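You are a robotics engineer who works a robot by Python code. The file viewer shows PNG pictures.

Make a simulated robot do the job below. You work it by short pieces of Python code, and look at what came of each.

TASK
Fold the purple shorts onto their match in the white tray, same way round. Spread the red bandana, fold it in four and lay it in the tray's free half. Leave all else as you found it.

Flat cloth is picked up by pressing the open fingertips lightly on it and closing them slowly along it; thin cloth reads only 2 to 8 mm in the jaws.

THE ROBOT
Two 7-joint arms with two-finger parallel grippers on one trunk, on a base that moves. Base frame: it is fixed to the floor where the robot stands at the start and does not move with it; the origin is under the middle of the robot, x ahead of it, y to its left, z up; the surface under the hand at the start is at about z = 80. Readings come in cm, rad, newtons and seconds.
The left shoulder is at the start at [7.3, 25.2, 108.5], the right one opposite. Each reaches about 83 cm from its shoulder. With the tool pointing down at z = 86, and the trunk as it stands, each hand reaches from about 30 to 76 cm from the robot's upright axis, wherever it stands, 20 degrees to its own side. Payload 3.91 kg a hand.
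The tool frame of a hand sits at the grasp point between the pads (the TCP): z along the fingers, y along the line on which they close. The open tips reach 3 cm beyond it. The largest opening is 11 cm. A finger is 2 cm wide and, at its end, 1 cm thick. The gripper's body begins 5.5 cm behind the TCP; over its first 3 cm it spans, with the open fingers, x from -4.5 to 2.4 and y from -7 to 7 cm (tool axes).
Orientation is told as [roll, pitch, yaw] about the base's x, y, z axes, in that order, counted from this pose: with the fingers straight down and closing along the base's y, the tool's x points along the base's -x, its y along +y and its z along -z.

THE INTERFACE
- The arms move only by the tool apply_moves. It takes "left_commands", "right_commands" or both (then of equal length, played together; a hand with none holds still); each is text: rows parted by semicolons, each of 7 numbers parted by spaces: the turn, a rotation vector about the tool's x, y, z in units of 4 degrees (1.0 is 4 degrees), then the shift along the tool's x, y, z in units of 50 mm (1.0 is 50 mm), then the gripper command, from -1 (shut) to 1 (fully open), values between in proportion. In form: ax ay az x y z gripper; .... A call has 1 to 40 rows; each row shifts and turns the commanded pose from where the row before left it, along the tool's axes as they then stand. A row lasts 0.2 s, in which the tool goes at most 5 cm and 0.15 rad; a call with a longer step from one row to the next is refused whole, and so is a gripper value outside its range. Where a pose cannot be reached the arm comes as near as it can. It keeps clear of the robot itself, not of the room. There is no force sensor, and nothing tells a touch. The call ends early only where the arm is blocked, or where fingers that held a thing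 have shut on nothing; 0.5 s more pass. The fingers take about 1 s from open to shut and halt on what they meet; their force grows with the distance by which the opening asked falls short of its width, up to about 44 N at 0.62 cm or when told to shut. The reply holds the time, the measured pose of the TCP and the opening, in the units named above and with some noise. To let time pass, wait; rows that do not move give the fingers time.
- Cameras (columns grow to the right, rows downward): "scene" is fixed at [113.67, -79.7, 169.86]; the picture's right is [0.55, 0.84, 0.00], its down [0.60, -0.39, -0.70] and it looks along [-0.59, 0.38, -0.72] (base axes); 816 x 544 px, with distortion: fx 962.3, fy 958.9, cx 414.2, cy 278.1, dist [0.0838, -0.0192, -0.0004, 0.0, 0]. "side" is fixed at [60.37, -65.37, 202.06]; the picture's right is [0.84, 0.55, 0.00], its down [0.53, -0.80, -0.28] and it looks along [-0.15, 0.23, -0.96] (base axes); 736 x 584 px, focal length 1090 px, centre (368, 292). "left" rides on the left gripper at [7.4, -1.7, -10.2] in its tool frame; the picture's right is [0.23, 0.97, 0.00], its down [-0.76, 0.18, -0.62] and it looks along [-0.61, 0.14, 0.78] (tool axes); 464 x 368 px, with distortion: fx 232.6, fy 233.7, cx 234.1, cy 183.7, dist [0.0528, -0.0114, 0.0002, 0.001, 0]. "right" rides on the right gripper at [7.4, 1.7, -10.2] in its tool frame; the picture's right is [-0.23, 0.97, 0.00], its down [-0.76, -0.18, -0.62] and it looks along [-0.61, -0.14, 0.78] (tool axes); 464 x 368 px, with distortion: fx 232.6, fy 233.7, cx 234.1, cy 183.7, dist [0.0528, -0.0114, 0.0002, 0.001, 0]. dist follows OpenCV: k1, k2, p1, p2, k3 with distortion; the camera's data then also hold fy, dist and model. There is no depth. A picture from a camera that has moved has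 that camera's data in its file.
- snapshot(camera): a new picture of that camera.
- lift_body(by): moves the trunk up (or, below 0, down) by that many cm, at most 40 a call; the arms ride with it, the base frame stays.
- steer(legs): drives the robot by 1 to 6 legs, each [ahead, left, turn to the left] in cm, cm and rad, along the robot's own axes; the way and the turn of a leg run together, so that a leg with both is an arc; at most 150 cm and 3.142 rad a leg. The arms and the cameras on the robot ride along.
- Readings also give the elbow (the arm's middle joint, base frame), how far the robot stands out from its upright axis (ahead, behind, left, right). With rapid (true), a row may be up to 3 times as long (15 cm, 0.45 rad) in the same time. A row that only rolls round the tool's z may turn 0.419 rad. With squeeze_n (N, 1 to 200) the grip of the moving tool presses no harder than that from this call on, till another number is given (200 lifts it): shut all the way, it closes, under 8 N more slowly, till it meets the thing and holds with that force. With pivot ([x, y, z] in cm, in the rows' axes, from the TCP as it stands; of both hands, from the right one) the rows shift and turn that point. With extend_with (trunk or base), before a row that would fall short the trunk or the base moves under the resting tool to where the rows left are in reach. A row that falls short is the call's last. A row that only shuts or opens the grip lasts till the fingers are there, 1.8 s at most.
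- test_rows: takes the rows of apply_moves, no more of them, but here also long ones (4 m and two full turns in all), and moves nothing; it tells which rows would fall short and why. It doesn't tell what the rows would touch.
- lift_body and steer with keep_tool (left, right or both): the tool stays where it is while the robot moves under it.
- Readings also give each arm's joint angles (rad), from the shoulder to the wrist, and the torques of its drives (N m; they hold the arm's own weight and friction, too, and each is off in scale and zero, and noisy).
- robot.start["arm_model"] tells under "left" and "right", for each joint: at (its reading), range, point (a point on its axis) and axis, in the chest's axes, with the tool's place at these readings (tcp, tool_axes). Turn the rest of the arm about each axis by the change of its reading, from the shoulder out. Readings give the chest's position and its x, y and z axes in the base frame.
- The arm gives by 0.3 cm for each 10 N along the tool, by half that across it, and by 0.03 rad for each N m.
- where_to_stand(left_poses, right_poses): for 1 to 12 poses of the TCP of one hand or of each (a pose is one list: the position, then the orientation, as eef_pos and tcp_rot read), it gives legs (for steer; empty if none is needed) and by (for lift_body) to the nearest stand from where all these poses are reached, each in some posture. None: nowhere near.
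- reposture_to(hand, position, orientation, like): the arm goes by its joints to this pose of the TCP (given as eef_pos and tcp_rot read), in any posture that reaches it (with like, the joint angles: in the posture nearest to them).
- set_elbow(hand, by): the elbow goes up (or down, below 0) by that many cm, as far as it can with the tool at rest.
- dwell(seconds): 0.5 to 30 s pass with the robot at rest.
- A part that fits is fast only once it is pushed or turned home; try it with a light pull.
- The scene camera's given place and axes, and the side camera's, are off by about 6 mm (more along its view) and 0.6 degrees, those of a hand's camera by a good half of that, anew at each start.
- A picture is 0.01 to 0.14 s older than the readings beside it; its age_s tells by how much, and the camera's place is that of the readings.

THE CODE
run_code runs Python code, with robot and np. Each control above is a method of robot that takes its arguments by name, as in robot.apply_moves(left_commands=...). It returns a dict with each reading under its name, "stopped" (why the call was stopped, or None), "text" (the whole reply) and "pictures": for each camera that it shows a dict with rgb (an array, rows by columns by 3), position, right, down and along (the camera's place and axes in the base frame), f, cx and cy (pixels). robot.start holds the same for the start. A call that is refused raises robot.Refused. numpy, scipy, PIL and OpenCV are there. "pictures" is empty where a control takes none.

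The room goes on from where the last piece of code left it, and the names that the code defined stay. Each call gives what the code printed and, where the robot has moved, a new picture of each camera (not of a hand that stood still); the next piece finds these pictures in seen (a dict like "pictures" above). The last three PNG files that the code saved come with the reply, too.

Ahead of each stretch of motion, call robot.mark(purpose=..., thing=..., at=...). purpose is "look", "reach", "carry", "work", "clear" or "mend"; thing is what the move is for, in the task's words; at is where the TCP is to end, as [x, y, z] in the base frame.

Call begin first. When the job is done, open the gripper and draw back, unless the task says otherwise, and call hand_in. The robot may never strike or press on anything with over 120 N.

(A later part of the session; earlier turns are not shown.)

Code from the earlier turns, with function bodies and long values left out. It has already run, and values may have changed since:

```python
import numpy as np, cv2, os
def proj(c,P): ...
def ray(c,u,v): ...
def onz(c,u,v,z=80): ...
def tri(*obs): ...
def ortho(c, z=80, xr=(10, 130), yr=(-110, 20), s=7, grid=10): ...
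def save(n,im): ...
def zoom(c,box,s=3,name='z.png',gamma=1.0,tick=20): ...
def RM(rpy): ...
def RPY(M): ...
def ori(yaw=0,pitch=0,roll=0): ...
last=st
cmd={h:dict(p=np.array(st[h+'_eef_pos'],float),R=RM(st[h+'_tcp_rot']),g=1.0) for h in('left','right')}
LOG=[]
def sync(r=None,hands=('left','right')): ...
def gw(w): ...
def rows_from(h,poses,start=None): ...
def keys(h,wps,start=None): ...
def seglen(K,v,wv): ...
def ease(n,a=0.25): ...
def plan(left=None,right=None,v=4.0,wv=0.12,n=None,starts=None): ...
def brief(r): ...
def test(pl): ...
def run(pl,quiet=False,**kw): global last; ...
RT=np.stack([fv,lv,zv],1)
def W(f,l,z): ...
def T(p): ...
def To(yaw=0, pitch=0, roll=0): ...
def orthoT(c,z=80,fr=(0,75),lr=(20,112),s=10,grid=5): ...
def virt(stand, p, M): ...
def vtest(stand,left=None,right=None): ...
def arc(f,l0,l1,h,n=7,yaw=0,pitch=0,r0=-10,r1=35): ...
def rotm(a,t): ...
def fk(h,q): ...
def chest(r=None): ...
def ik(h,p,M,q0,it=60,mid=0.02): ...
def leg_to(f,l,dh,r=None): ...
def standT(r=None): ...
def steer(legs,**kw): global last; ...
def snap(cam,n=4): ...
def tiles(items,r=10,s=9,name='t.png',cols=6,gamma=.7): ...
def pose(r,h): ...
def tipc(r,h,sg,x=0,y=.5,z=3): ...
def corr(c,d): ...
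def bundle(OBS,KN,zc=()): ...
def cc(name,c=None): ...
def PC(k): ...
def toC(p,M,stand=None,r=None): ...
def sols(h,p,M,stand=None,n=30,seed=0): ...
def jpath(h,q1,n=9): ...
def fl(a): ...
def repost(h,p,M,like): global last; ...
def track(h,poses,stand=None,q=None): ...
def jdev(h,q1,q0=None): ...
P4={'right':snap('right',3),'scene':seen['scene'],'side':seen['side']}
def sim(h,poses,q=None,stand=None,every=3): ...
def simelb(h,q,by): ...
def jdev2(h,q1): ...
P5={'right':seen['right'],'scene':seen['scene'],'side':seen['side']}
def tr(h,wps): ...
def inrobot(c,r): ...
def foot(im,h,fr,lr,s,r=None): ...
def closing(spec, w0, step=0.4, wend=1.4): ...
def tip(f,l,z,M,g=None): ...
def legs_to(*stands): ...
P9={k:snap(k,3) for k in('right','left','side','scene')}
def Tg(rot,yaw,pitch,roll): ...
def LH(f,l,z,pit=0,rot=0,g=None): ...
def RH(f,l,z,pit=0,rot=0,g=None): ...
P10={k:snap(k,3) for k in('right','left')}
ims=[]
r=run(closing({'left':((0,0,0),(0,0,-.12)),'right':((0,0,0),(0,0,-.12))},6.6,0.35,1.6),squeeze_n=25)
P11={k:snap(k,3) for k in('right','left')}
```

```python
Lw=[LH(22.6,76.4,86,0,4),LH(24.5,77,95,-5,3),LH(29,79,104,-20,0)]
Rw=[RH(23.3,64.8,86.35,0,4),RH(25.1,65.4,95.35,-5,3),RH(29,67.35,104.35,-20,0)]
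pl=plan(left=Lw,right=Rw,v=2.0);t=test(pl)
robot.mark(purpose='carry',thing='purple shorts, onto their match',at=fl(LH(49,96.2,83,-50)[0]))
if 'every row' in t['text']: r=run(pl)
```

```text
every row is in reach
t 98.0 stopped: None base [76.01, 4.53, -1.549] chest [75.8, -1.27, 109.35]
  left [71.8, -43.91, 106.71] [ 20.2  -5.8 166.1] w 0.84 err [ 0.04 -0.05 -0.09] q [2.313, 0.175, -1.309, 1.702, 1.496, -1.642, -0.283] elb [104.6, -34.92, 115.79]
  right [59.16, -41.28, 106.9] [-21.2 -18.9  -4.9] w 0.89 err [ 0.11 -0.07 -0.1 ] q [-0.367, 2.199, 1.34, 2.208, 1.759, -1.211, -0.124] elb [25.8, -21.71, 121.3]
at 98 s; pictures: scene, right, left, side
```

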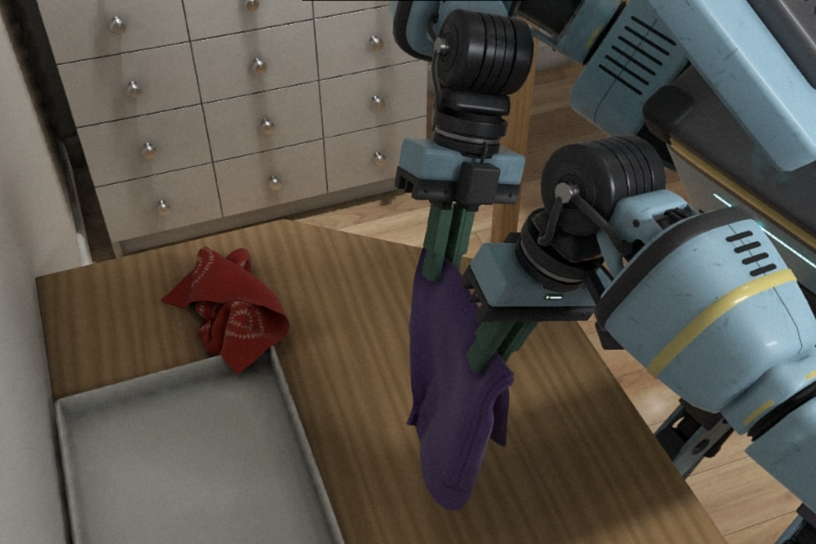

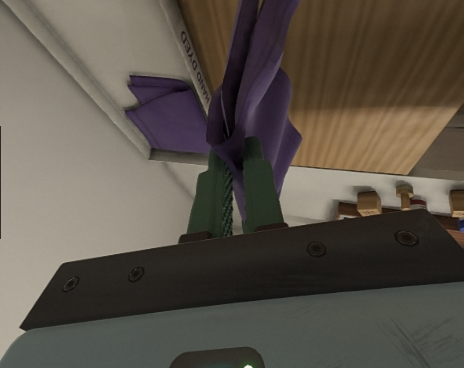

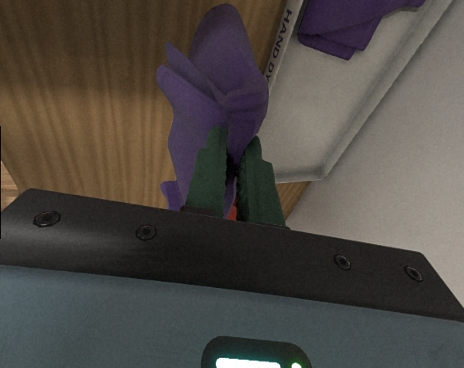

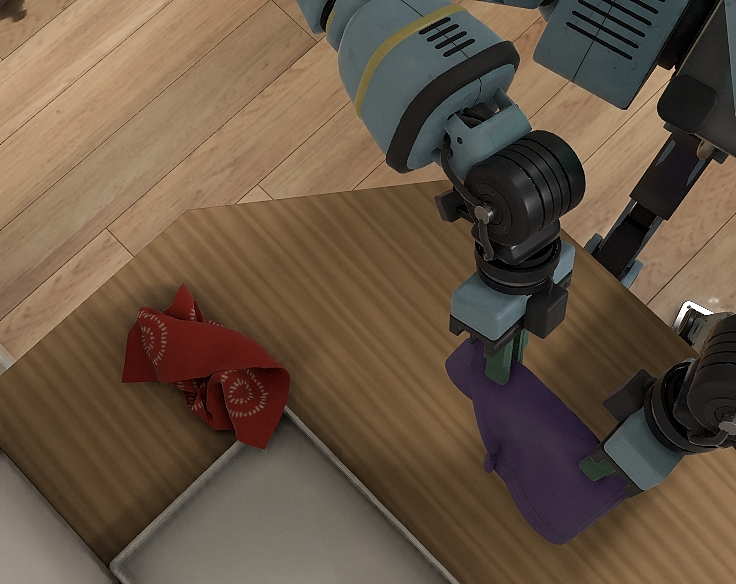

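```python
P12={k:snap(k,2) for k in('right','left','scene','side')};C={k:cc(k,v) for k,v in P12.items()}
for n,o in[('waist centre',((C['scene'],452,509),(C['side'],559,544),(C['left'],224,4))),('waist side',((C['scene'],408,425),(C['side'],488,472))),('hem inner',((C['scene'],505,446),(C['left'],166,41))),('fold centre',((C['scene'],514,378),(C['left'],228,100)))]:
    p,e=tri(*o);print(n,T(p).round(2),np.round(e,2))
for h in cmd: print(h,T(tipc(last,h,0)).round(2))
save('a.png',np.hstack([zoom(P12['scene'],(380,230,540,530),3,None,.55),zoom(P12['side'],(420,270,660,570),3,None,.55)]))
save('b.png',np.hstack([zoom(P12['right'],(170,0,330,220),3,None,.5),zoom(P12['left'],(130,0,320,220),3,None,.5)]))
```

```text
waist centre [33.29 82.87 86.7 ] [0.45 0.69 0.46]
waist side [34.12 72.88 88.98] [0.01 0.01]
hem inner [26.64 80.35 91.51] [0.02 0.02]
fold centre [ 27.64  82.33 104.98] [0.02 0.02]
left [ 29.05  79.04 103.91]
right [ 29.04  67.48 104.25]
at 106 s; pictures: a.png, b.png
```

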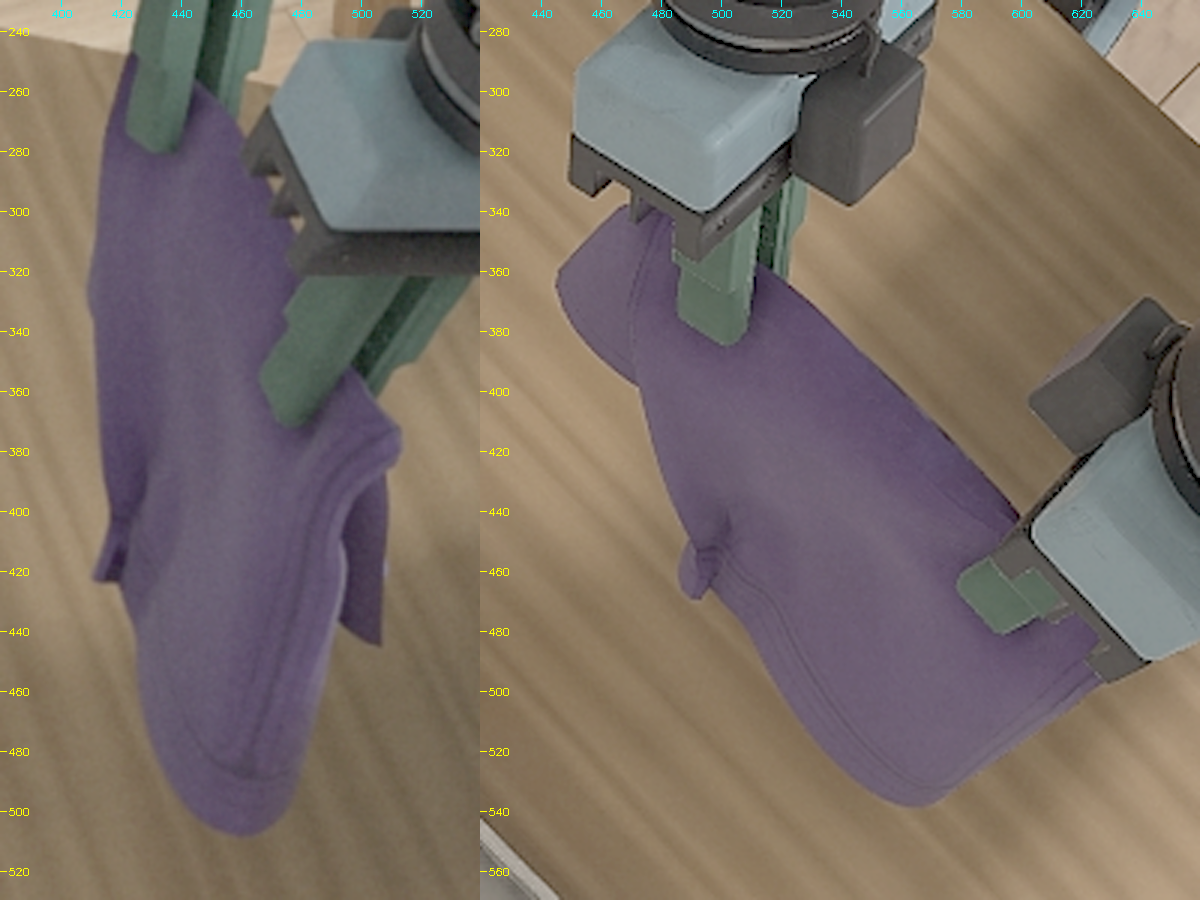

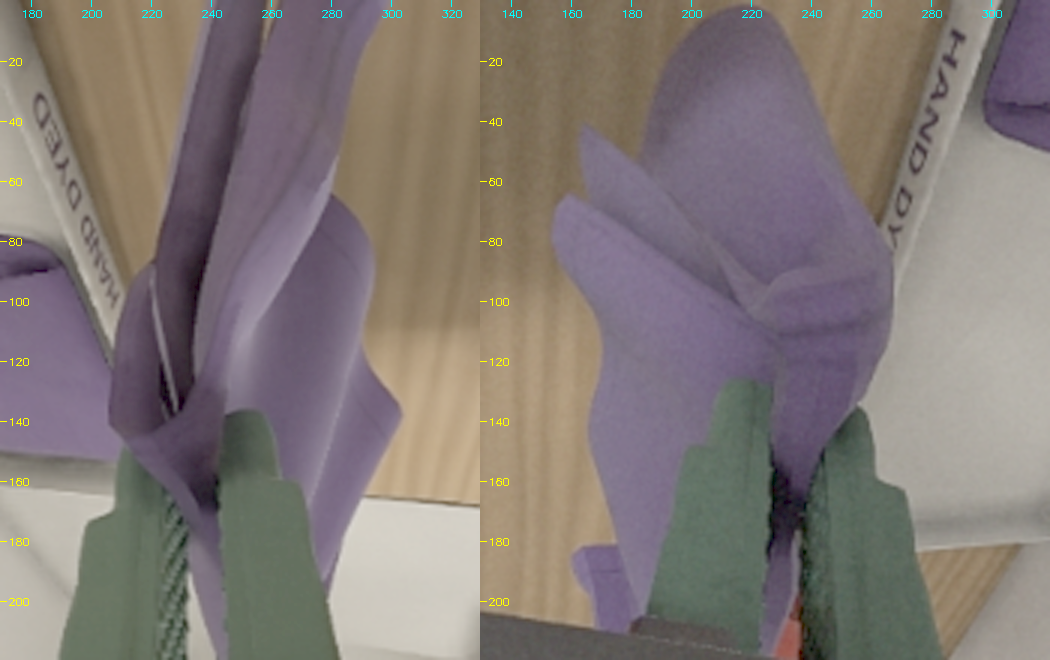

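```python
sb=(-13.5,79,22)
r=steer([leg_to(*sb)])
if not r['stopped']:
    Lw=[LH(47,95.5,103.5,-40),LH(58,96.4,101,-55)];Rw=[RH(47.5,83.9,103.8,-40),RH(58,84.8,101.3,-55)]
    pl=plan(left=Lw,right=Rw,v=2.2,wv=.08);t=test(pl)
    if 'every row' in t['text']: r=run(pl)
else: print(r['text'])
```

```text
t 111.5 stopped: None base [79.37, -3.33, -1.398] chest [80.74, -9.13, 109.36]
  left [83.26, -51.86, 106.69] [ 20.2  -5.7 174.8] w 0.82 err [0. 0. 0.] q [2.314, 0.173, -1.309, 1.698, 1.497, -1.644, -0.286] elb [114.2, -37.92, 115.82]
  right [70.38, -51.18, 106.9] [-21.  -18.7   3.8] w 0.89 err [0. 0. 0.] q [-0.365, 2.201, 1.34, 2.204, 1.763, -1.215, -0.126] elb [34.4, -36.91, 121.39]
(array([-13.24,  78.33]), np.float64(21.9)) [array([ 33.42,  92.22, 106.69]), array([ 35.43,  79.48, 106.9 ])]
every row is in reach
t 115.9 stopped: None base [79.39, -3.36, -1.398] chest [80.71, -9.11, 109.32]
  left [82.98, -74.41, 102.79] [ 55.1  -3.4 163.1] w 0.72 err [-0.07  0.04  0.08] q [2.131, 0.073, -1.426, 1.192, 0.916, -0.944, -0.724] elb [111.0, -39.4, 109.42]
  right [70.39, -71.86, 102.93] [-56.5 -11.3   4.8] w 0.87 err [0.03 0.03 0.01] q [-0.569, 2.395, 1.121, 1.873, 0.841, -0.962, 0.089] elb [39.99, -42.41, 118.8]
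at 116 s; pictures: scene, right, left, side
```

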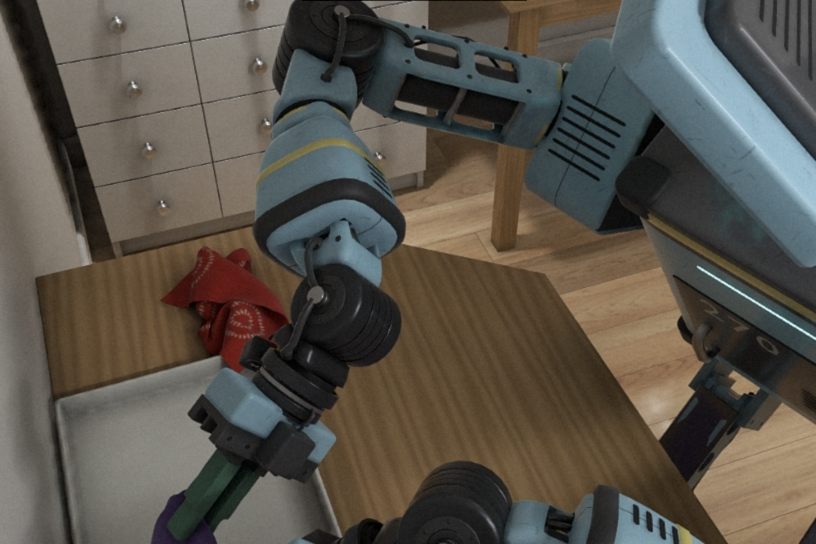

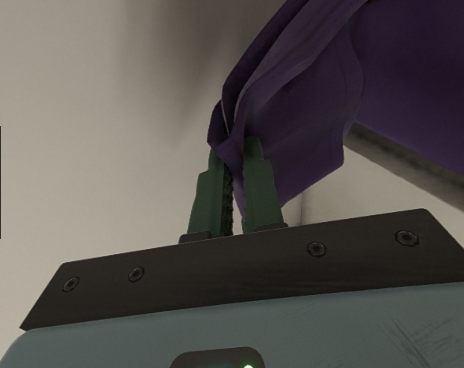

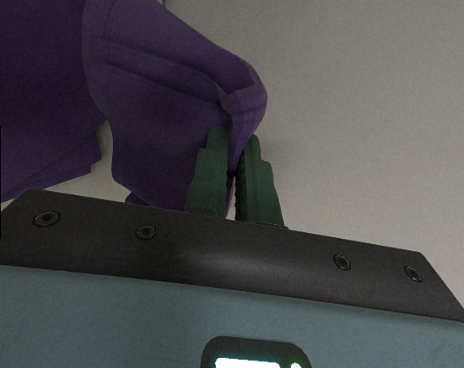

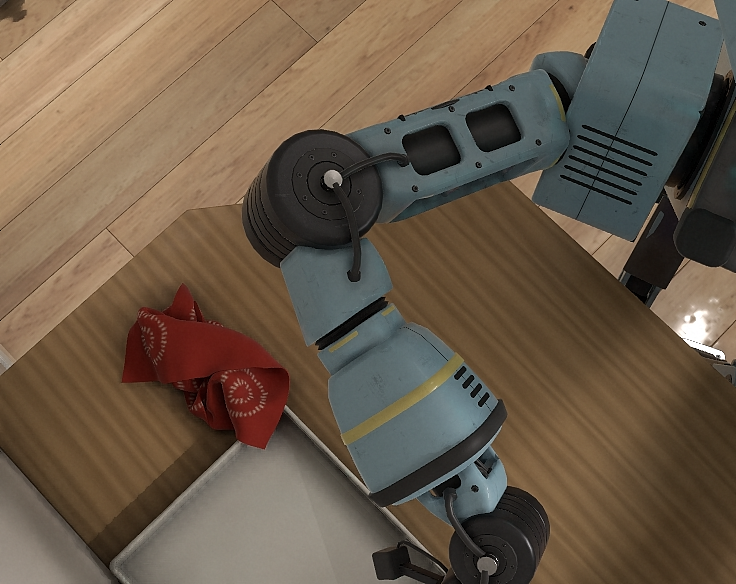

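```python
P13={k:snap(k,5) for k in('right','left')};C={k:cc(k,v) for k,v in P13.items()}
def orthoV(c,l,fr=(44,72),zr=(76,106),s=18,gam=.5):
    fs=np.arange(fr[0],fr[1],1/s);zs=np.arange(zr[1],zr[0],-1/s);Z,F=np.meshgrid(zs,fs,indexing='ij')
    P=np.stack([F.ravel(),np.full(F.size,l),Z.ravel()],-1)@RT.T;uv=proj(c,P).astype(np.float32)
    d=P-c['position'];uv[(d@c['along'])/np.linalg.norm(d,axis=1)<.5]=-100
    im=cv2.remap(np.ascontiguousarray(c['rgb']),uv[:,0].reshape(F.shape),uv[:,1].reshape(F.shape),cv2.INTER_CUBIC);im=np.ascontiguousarray((255*(im/255.)**gam).astype(np.uint8))
    for f in range(fr[0],fr[1],2): q=int((f-fr[0])*s);cv2.line(im,(q,0),(q,8),(0,255,255));cv2.putText(im,str(f),(q,20),0,.4,(0,255,255))
    for z in range(zr[0],zr[1],2): q=int((zr[1]-z)*s);cv2.line(im,(0,q),(8,q),(255,255,0));cv2.putText(im,str(z),(10,q+4),0,.4,(255,255,0))
    return im
save('a.png',np.hstack([zoom(P13['right'],(190,0,464,240),2,None,.45),zoom(P13['left'],(0,0,300,240),2,None,.45)]))
save('b.png',np.hstack([orthoV(C['right'],97),orthoV(C['left'],98),]))
save('c.png',np.hstack([orthoV(C['right'],81),orthoV(C['left'],81),]))
```

```text
at 119 s; pictures: a.png, b.png, c.png
```

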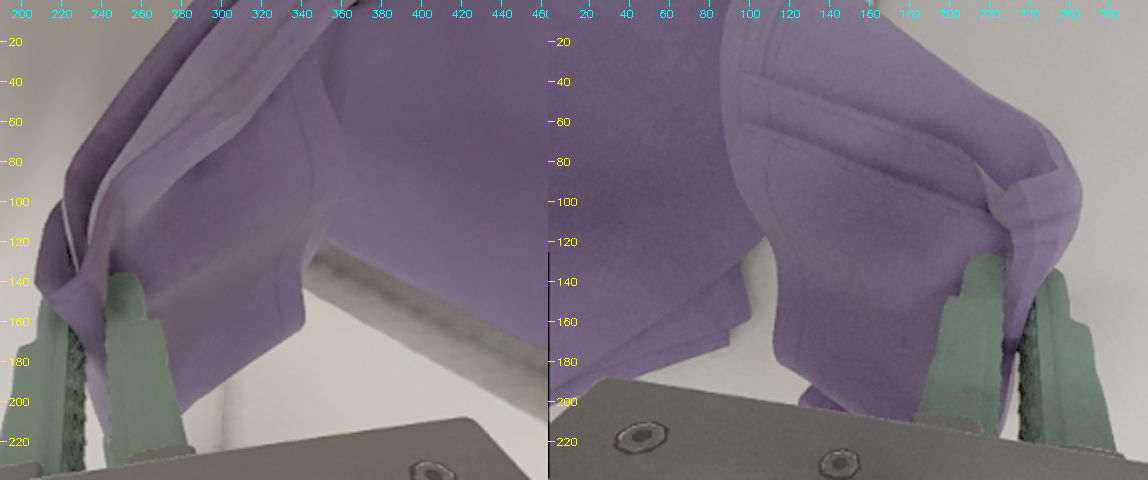

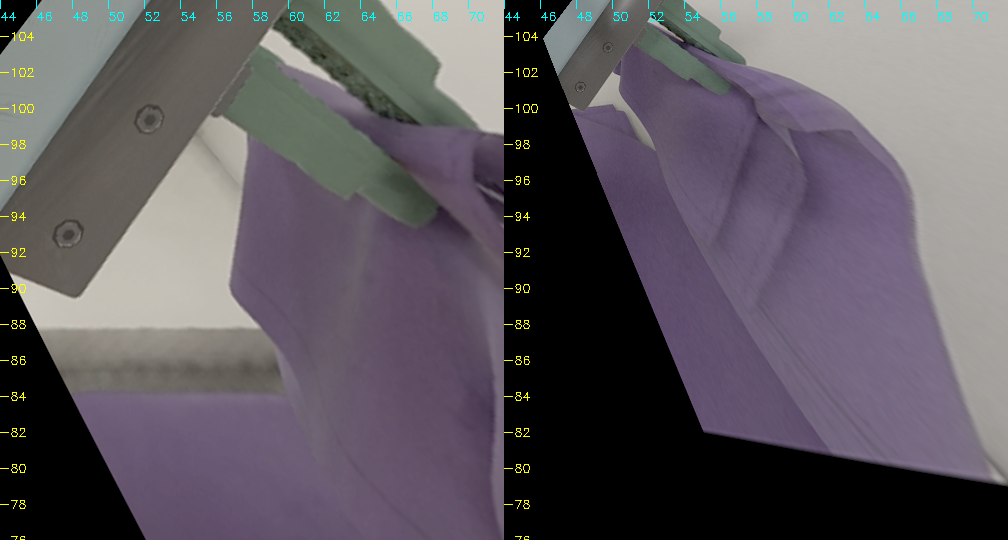

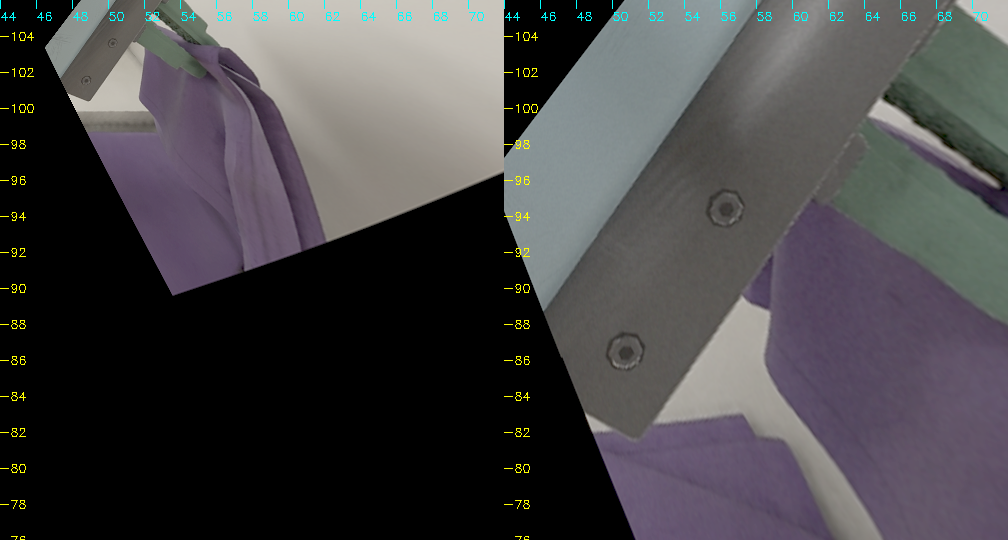

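```python
def both(f,z,pit,dl=0,g=None): return LH(f,96.4+dl,z,pit,0,g),RH(f,84.8+dl,z+.3,pit,0,g)
ws=[both(60,98.3,-58),both(59.3,92.8,-60),both(55.5,90,-57)]
pl=plan(left=[w[0] for w in ws],right=[w[1] for w in ws],v=1.6,wv=.08);t=test(pl)
if 'every row' in t['text']: r=run(pl)
P14={k:snap(k,4) for k in('right','left')};C={k:cc(k,v) for k,v in P14.items()}
save('a.png',np.hstack([zoom(P14['right'],(140,0,464,240),2,None,.45),zoom(P14['left'],(0,0,330,240),2,None,.45)]))
```

```text
every row is in reach
t 121.9 stopped: None base [79.39, -3.36, -1.398] chest [80.7, -9.08, 109.44]
  left [83.48, -71.86, 91.78] [ 57.3  -3.3 162.9] w 0.72 err [-0.1   0.09  0.16] q [1.932, 0.154, -1.51, 1.361, 0.606, -0.864, -0.503] elb [113.58, -38.41, 102.7]
  right [70.89, -69.3, 91.86] [-58.6 -10.9   5.1] w 0.87 err [-0.01  0.09  0.02] q [-0.822, 2.391, 1.094, 1.969, 0.44, -1.033, 0.351] elb [40.19, -44.19, 112.5]
at 122 s; pictures: scene, right, left, side, a.png
```

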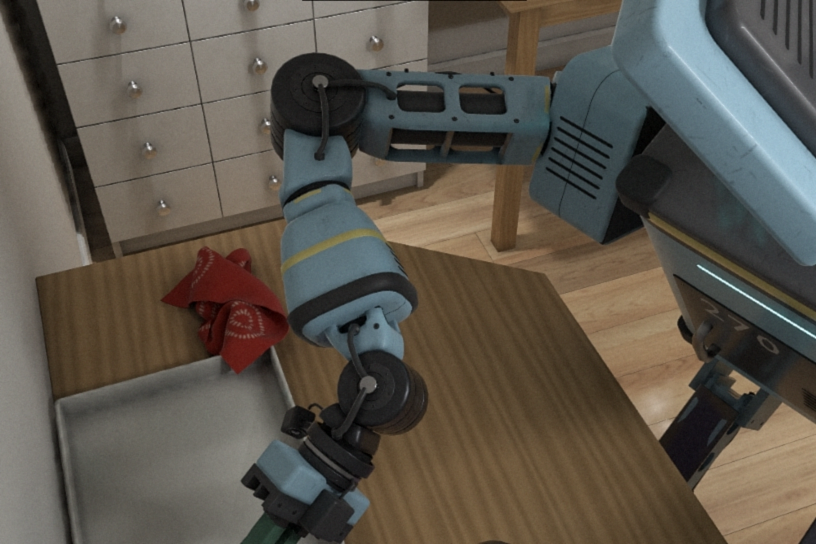

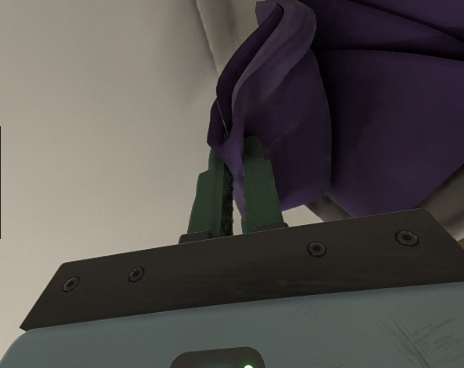

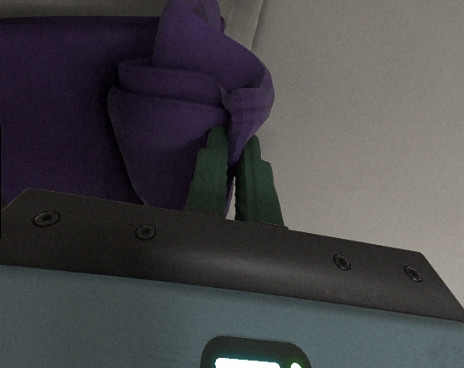

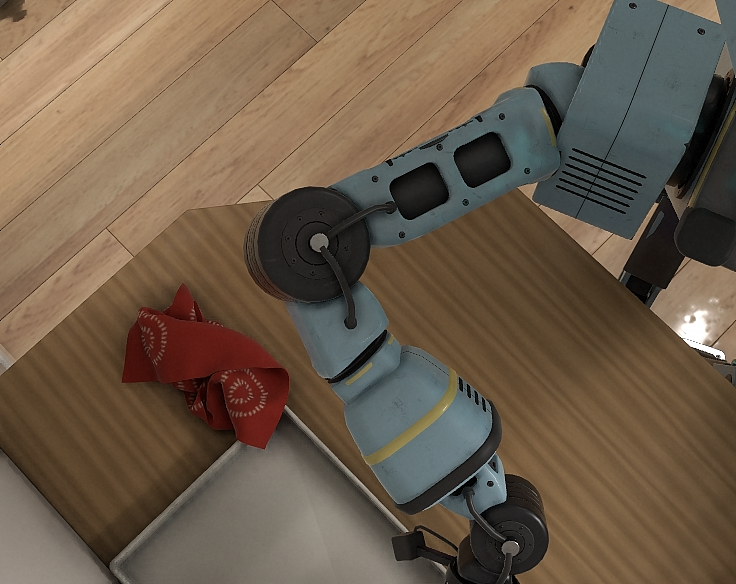

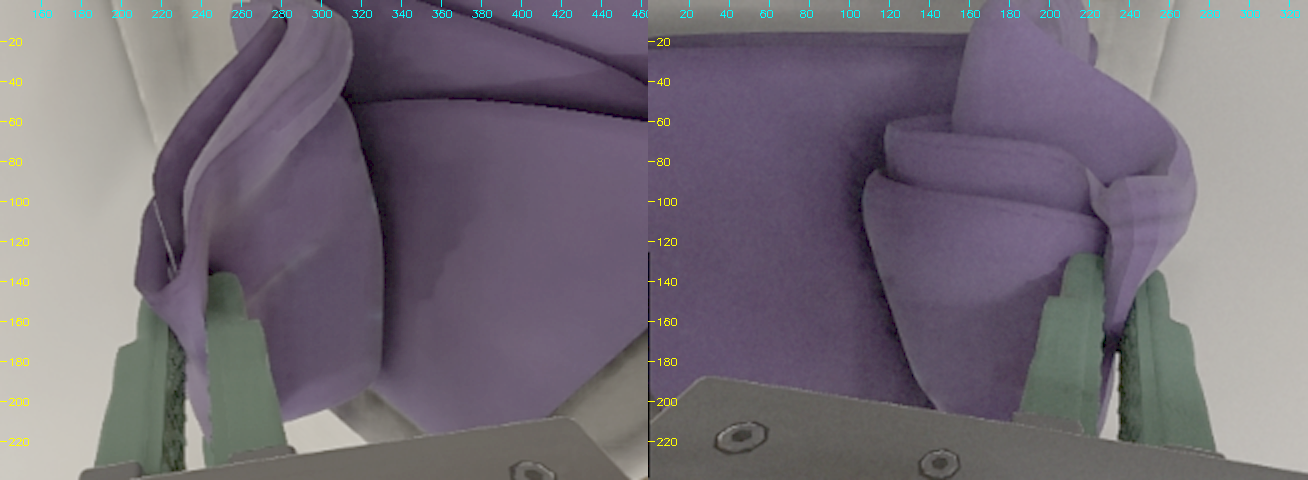

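```python
ws=[both(51.7,87.2,-52),both(49.2,84.8,-45),both(48.4,83.4,-40)]
pl=plan(left=[w[0] for w in ws],right=[w[1] for w in ws],v=1.4,wv=.06);t=test(pl)
if 'every row' in t['text']: r=run(pl)
P15={k:snap(k,4) for k in('right','left')};C={k:cc(k,v) for k,v in P15.items()}
save('a.png',np.hstack([zoom(P15['right'],(100,0,424,240),2,None,.45),zoom(P15['left'],(60,0,390,240),2,None,.45)]))
save('o1.png',(255*(np.hstack([orthoT(C[k],81.5,(40,72),(74,106),17,2) for k in('left','right')])/255.)**.5).astype(np.uint8))
```

```text
every row is in reach
t 124.1 stopped: None base [79.39, -3.37, -1.398] chest [80.71, -9.07, 109.33]
  left [84.85, -65.48, 85.95] [ 40.5  -4.4 163.9] w 0.72 err [-0.09  0.09  0.26] q [1.916, 0.216, -1.552, 1.503, 0.846, -1.04, -0.552] elb [115.6, -37.8, 101.98]
  right [72.29, -63.02, 85.9] [-41.8 -15.3   1.2] w 0.87 err [ 0.03 -0.03  0.04] q [-0.855, 2.4, 1.075, 2.053, 0.66, -1.007, 0.386] elb [40.48, -44.4, 111.51]
at 124 s; pictures: scene, right, left, side, a.png, o1.png
```

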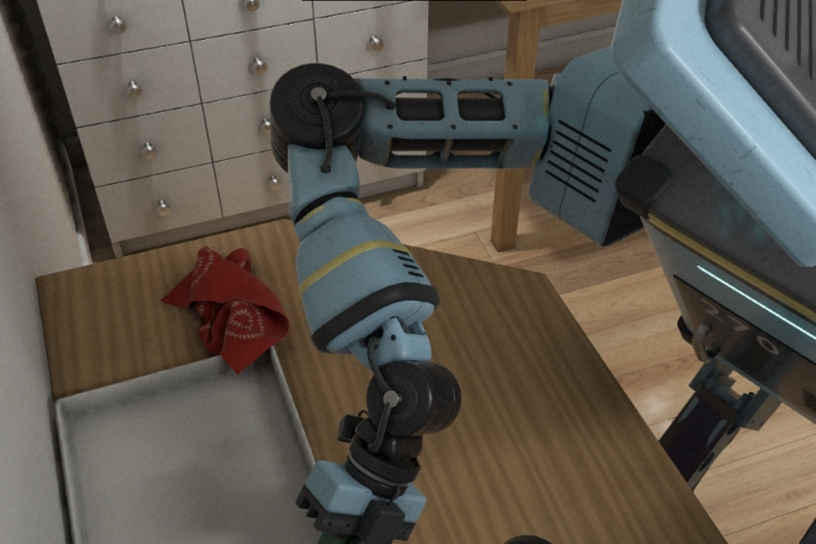

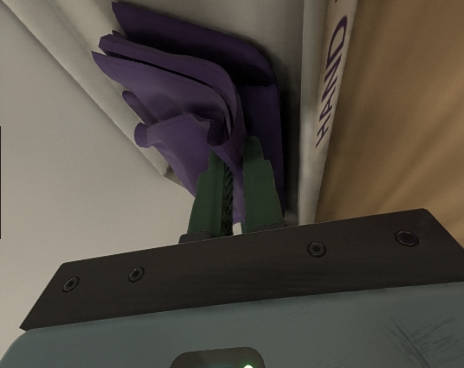

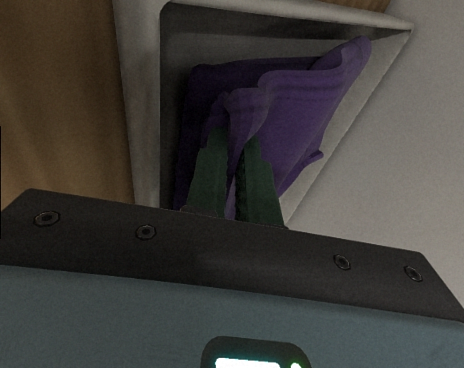

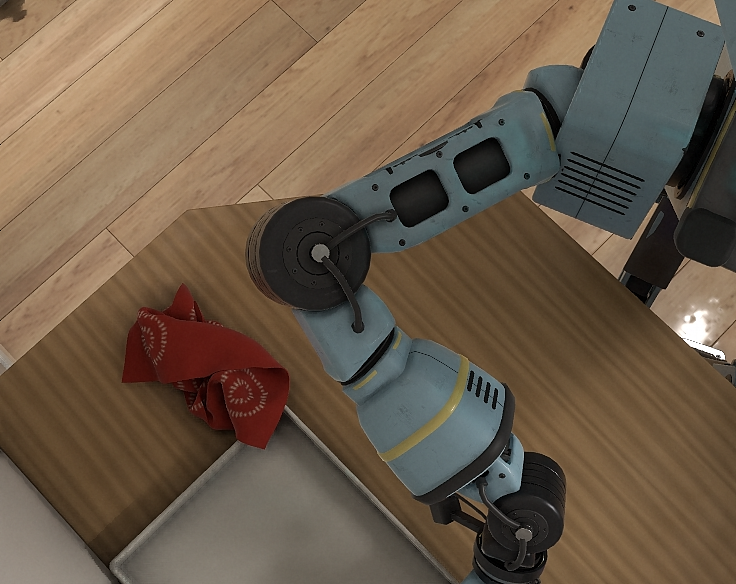

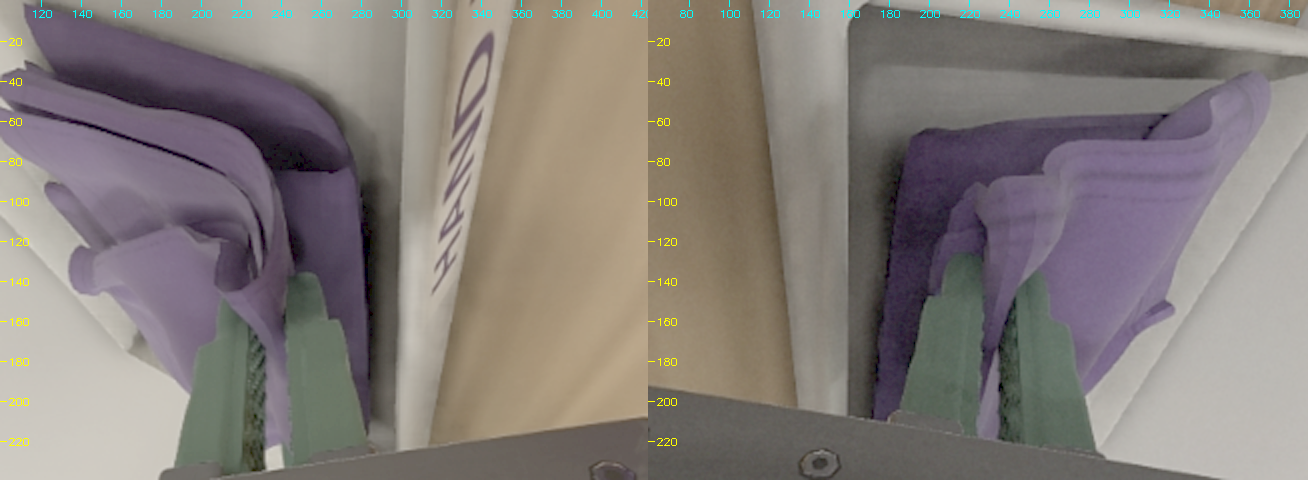

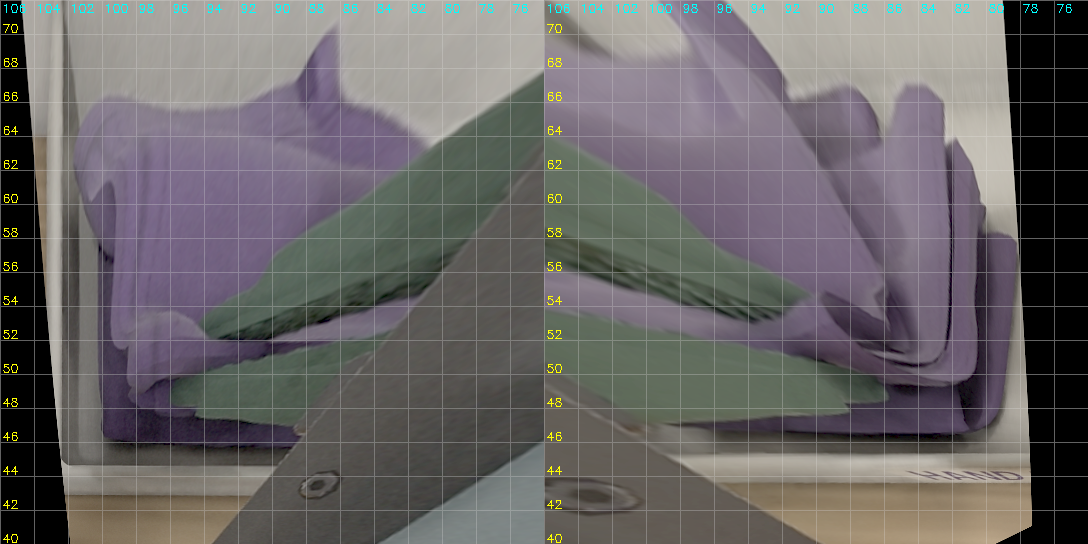

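```python
zoom(P15['left'],(240,10,400,190),6,'a.png',.42,10);zoom(P15['right'],(80,20,260,210),5,'b.png',.42,10)
p,e=tri((C['left'],321,152),(C['right'],136,130));print(T(p),e)
for uv in[(368,40),(345,47),(340,68),(310,66),(264,72)]:
    o,rr=ray(C['left'],*uv);o,rr=T(o),T(rr);print(uv,[(o+rr*(l-o[1])/rr[1]).round(1).tolist() for l in(99,100,101,102)])
```

```text
[64.4316276  90.16092802 83.22978461] [0.15843747373852024, 0.15843747373847342]
(368, 40) [[82.7, 99.0, 73.5], [74.8, 100.0, 76.9], [66.9, 101.0, 80.3], [59.0, 102.0, 83.6]]
(345, 47) [[71.5, 99.0, 76.2], [65.6, 100.0, 79.1], [59.8, 101.0, 81.9], [53.9, 102.0, 84.8]]
(340, 68) [[62.5, 99.0, 81.1], [58.3, 100.0, 83.1], [54.1, 101.0, 85.1], [49.9, 102.0, 87.1]]
(310, 66) [[58.9, 99.0, 80.3], [55.4, 100.0, 82.4], [51.8, 101.0, 84.5], [48.2, 102.0, 86.7]]
(264, 72) [[52.9, 99.0, 80.6], [50.4, 100.0, 82.7], [48.0, 101.0, 84.8], [45.5, 102.0, 86.8]]
at 124 s; pictures: a.png, b.png
```

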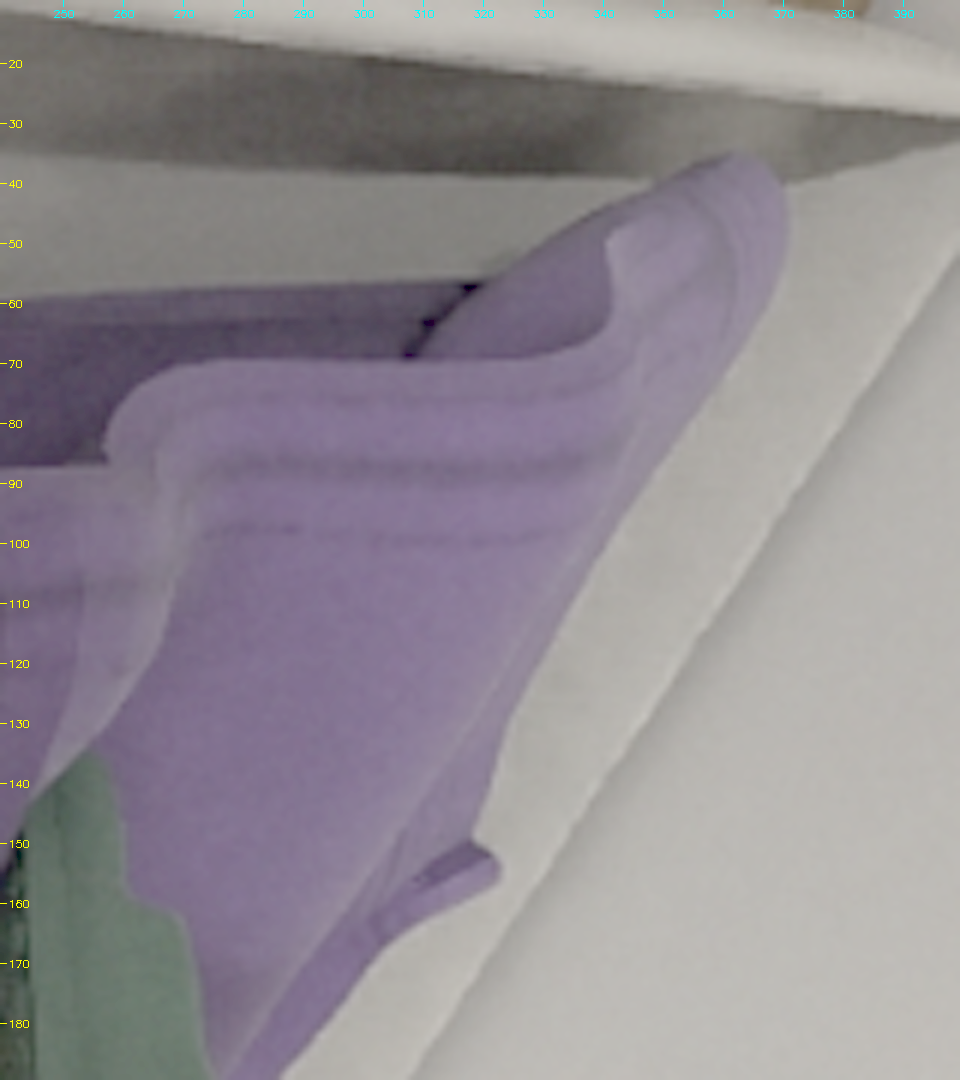

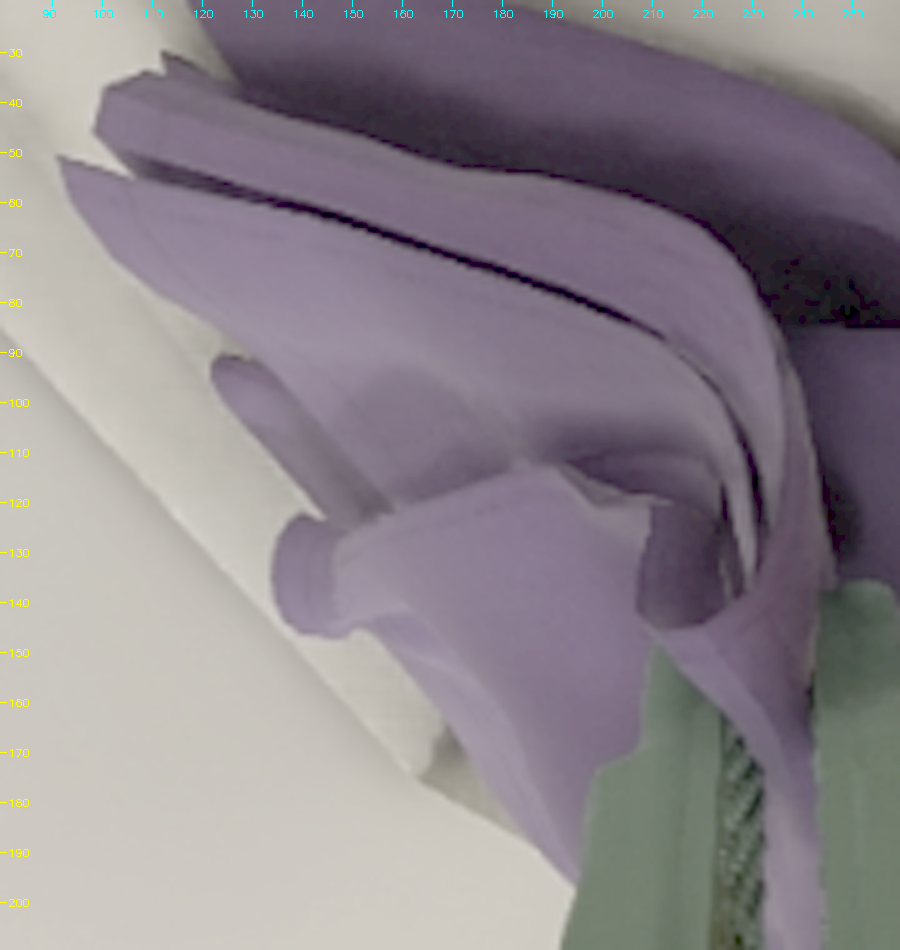

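```python
robot.mark(purpose='carry',thing='purple shorts, onto their match',at=fl(LH(47.5,96.6,83.8,-42)[0]))
ws=[both(47.5,83.9,-42,.2)]
r=run(plan(left=[w[0] for w in ws],right=[w[1] for w in ws],v=.5),quiet=True)
P16={k:snap(k,2) for k in('left',)}
def back(h,d,g,extra=(0,0,0)): return (cmd[h]['p']-d*cmd[h]['R'][:,2]+W(*extra),cmd[h]['R'],g)
pl={h:[back(h,d,gw(w)) for d,w in[(.15,1.6),(.4,2.2),(.7,2.4),(1.2,2.4),(2,2.4),(3,2.4),(4.2,2.4)]] for h in cmd}
st2={h:dict(p=pl[h][-1][0],R=pl[h][-1][1],g=pl[h][-1][2]) for h in pl}
p2=plan(left=[LH(41,98,99,-22,0,gw(5))],right=[RH(41,80,99,-22,0,gw(5))],v=3.5,starts=st2)
pl={h:pl[h]+p2[h] for h in pl};t=test(pl)
if 'every row' in t['text']:
    robot.mark(purpose='clear',thing='purple shorts',at=fl(pl['left'][-1][0]))
    r=run(pl)
zoom(P16['left'],(150,10,400,190),4,'a.png',.42,10)
```

```text
every row is in reach
t 128.8 stopped: None base [79.39, -3.36, -1.398] chest [80.73, -9.08, 109.32]
  left [87.85, -59.38, 101.84] [ 22.3  -5.3 165.8] w 5.02 err [-0.02  0.07  0.07] q [2.199, 0.258, -1.354, 1.555, 1.408, -1.494, -0.679] elb [117.09, -37.69, 111.81]
  right [68.99, -55.38, 101.61] [-23.4 -18.6  -4.2] w 4.98 err [ 0.05  0.11 -0.  ] q [-0.48, 2.197, 1.264, 2.19, 1.518, -1.164, 0.023] elb [34.59, -38.31, 118.89]
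at 129 s; pictures: scene, right, left, side, a.png
```

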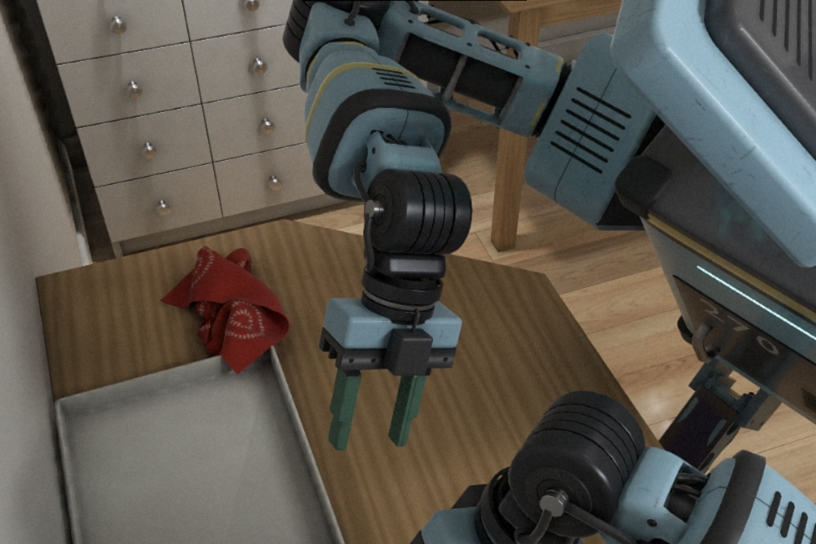

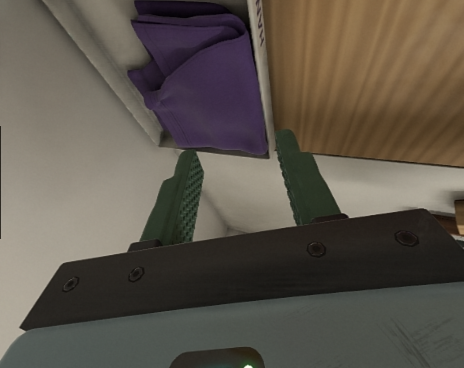

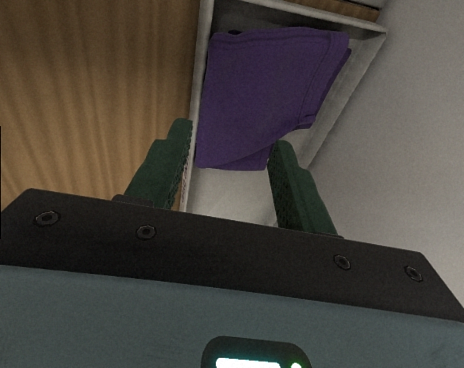

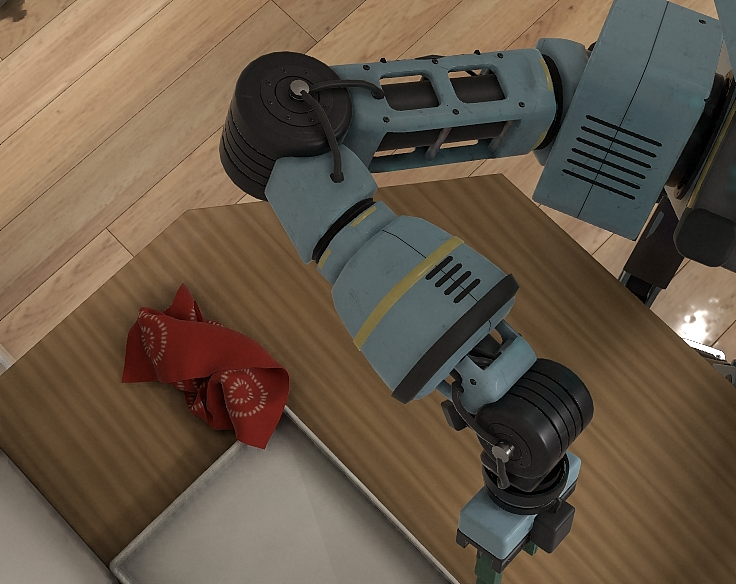

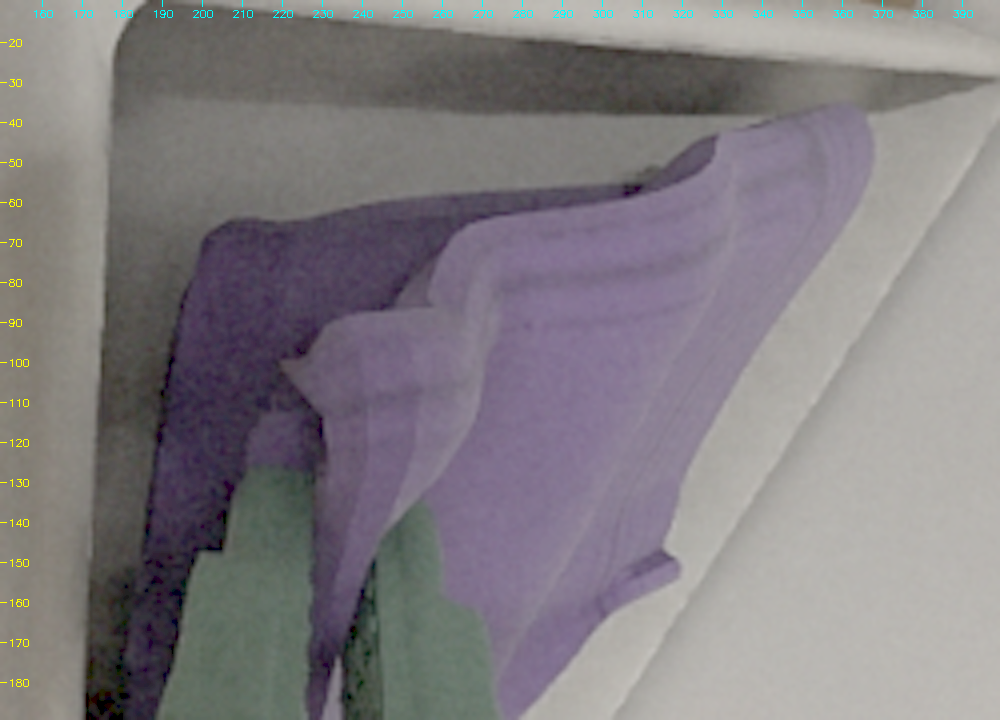

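```python
P17={k:snap(k,5) for k in('right','left')};C={k:cc(k,v) for k,v in P17.items()}
G=lambda im,g=.5:(255*(im/255.)**g).astype(np.uint8)
a=[orthoT(C[k],82.2,(40,72),(74,106),14,2) for k in('left','right')]+[orthoT(PC('R2'),80.8,(40,72),(74,106),14,2)]
save('o1.png',G(np.hstack(a)))
save('a.png',np.hstack([zoom(P17['right'],(110,0,290,180),3,None,.45),zoom(P17['left'],(180,0,390,180),3,None,.45)]))
```

```text
at 129 s; pictures: o1.png, a.png
```

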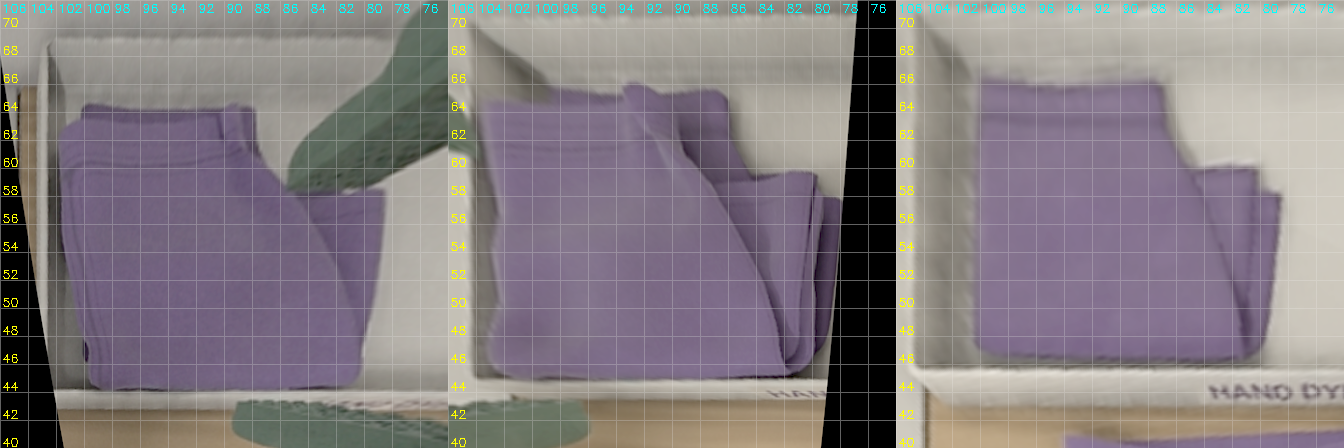

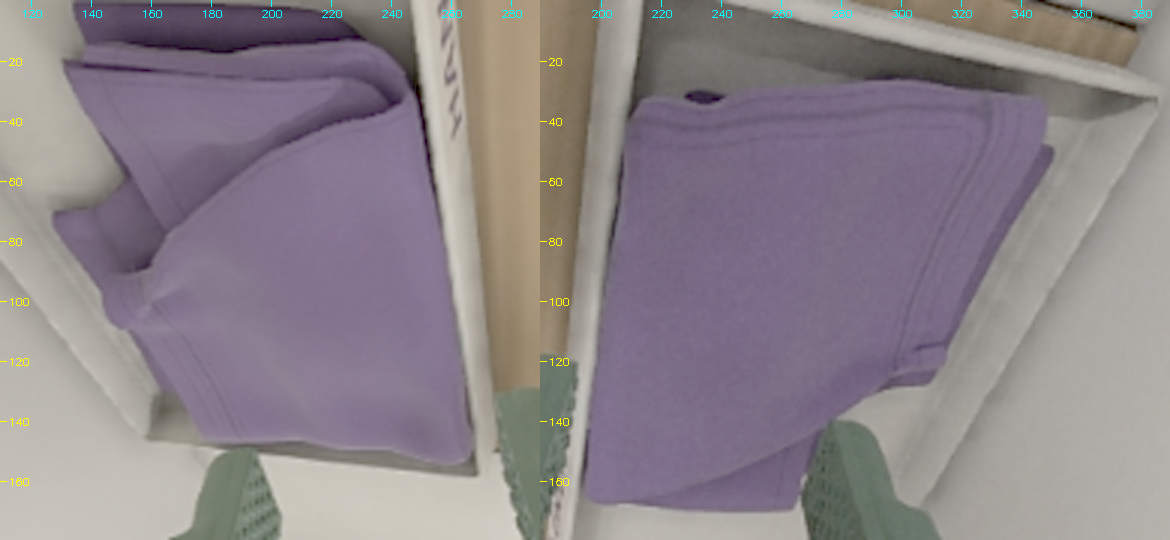

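```python
PB={'scene':snap('scene',5),'side':snap('side',5)};CS,CD=cc('scene',PB['scene']),cc('side',PB['side'])
C4,C5,C9,C0,C2=cc('right',P4['right']),cc('right',P5['right']),cc('right',P9['right']),PC('R0'),PC('R2')
save('a.png',np.hstack([zoom(PB['scene'],(150,235,300,385),4,None,.65,10),zoom(PB['side'],(110,275,305,462),3,None,.65,10)[:600] if False else cv2.resize(zoom(PB['side'],(110,275,305,462),4,None,.65,10),(626,600))]))
zoom(P4['right'],(30,125,240,245),5,'b.png',.65,10)
save('c.png',np.hstack([zoom(P9['right'],(0,180,170,300),4,None,.65,10),zoom(P5['right'],(0,110,110,230),4,None,.65,10)]))
```

```text
at 129 s; pictures: a.png, b.png, c.png
```

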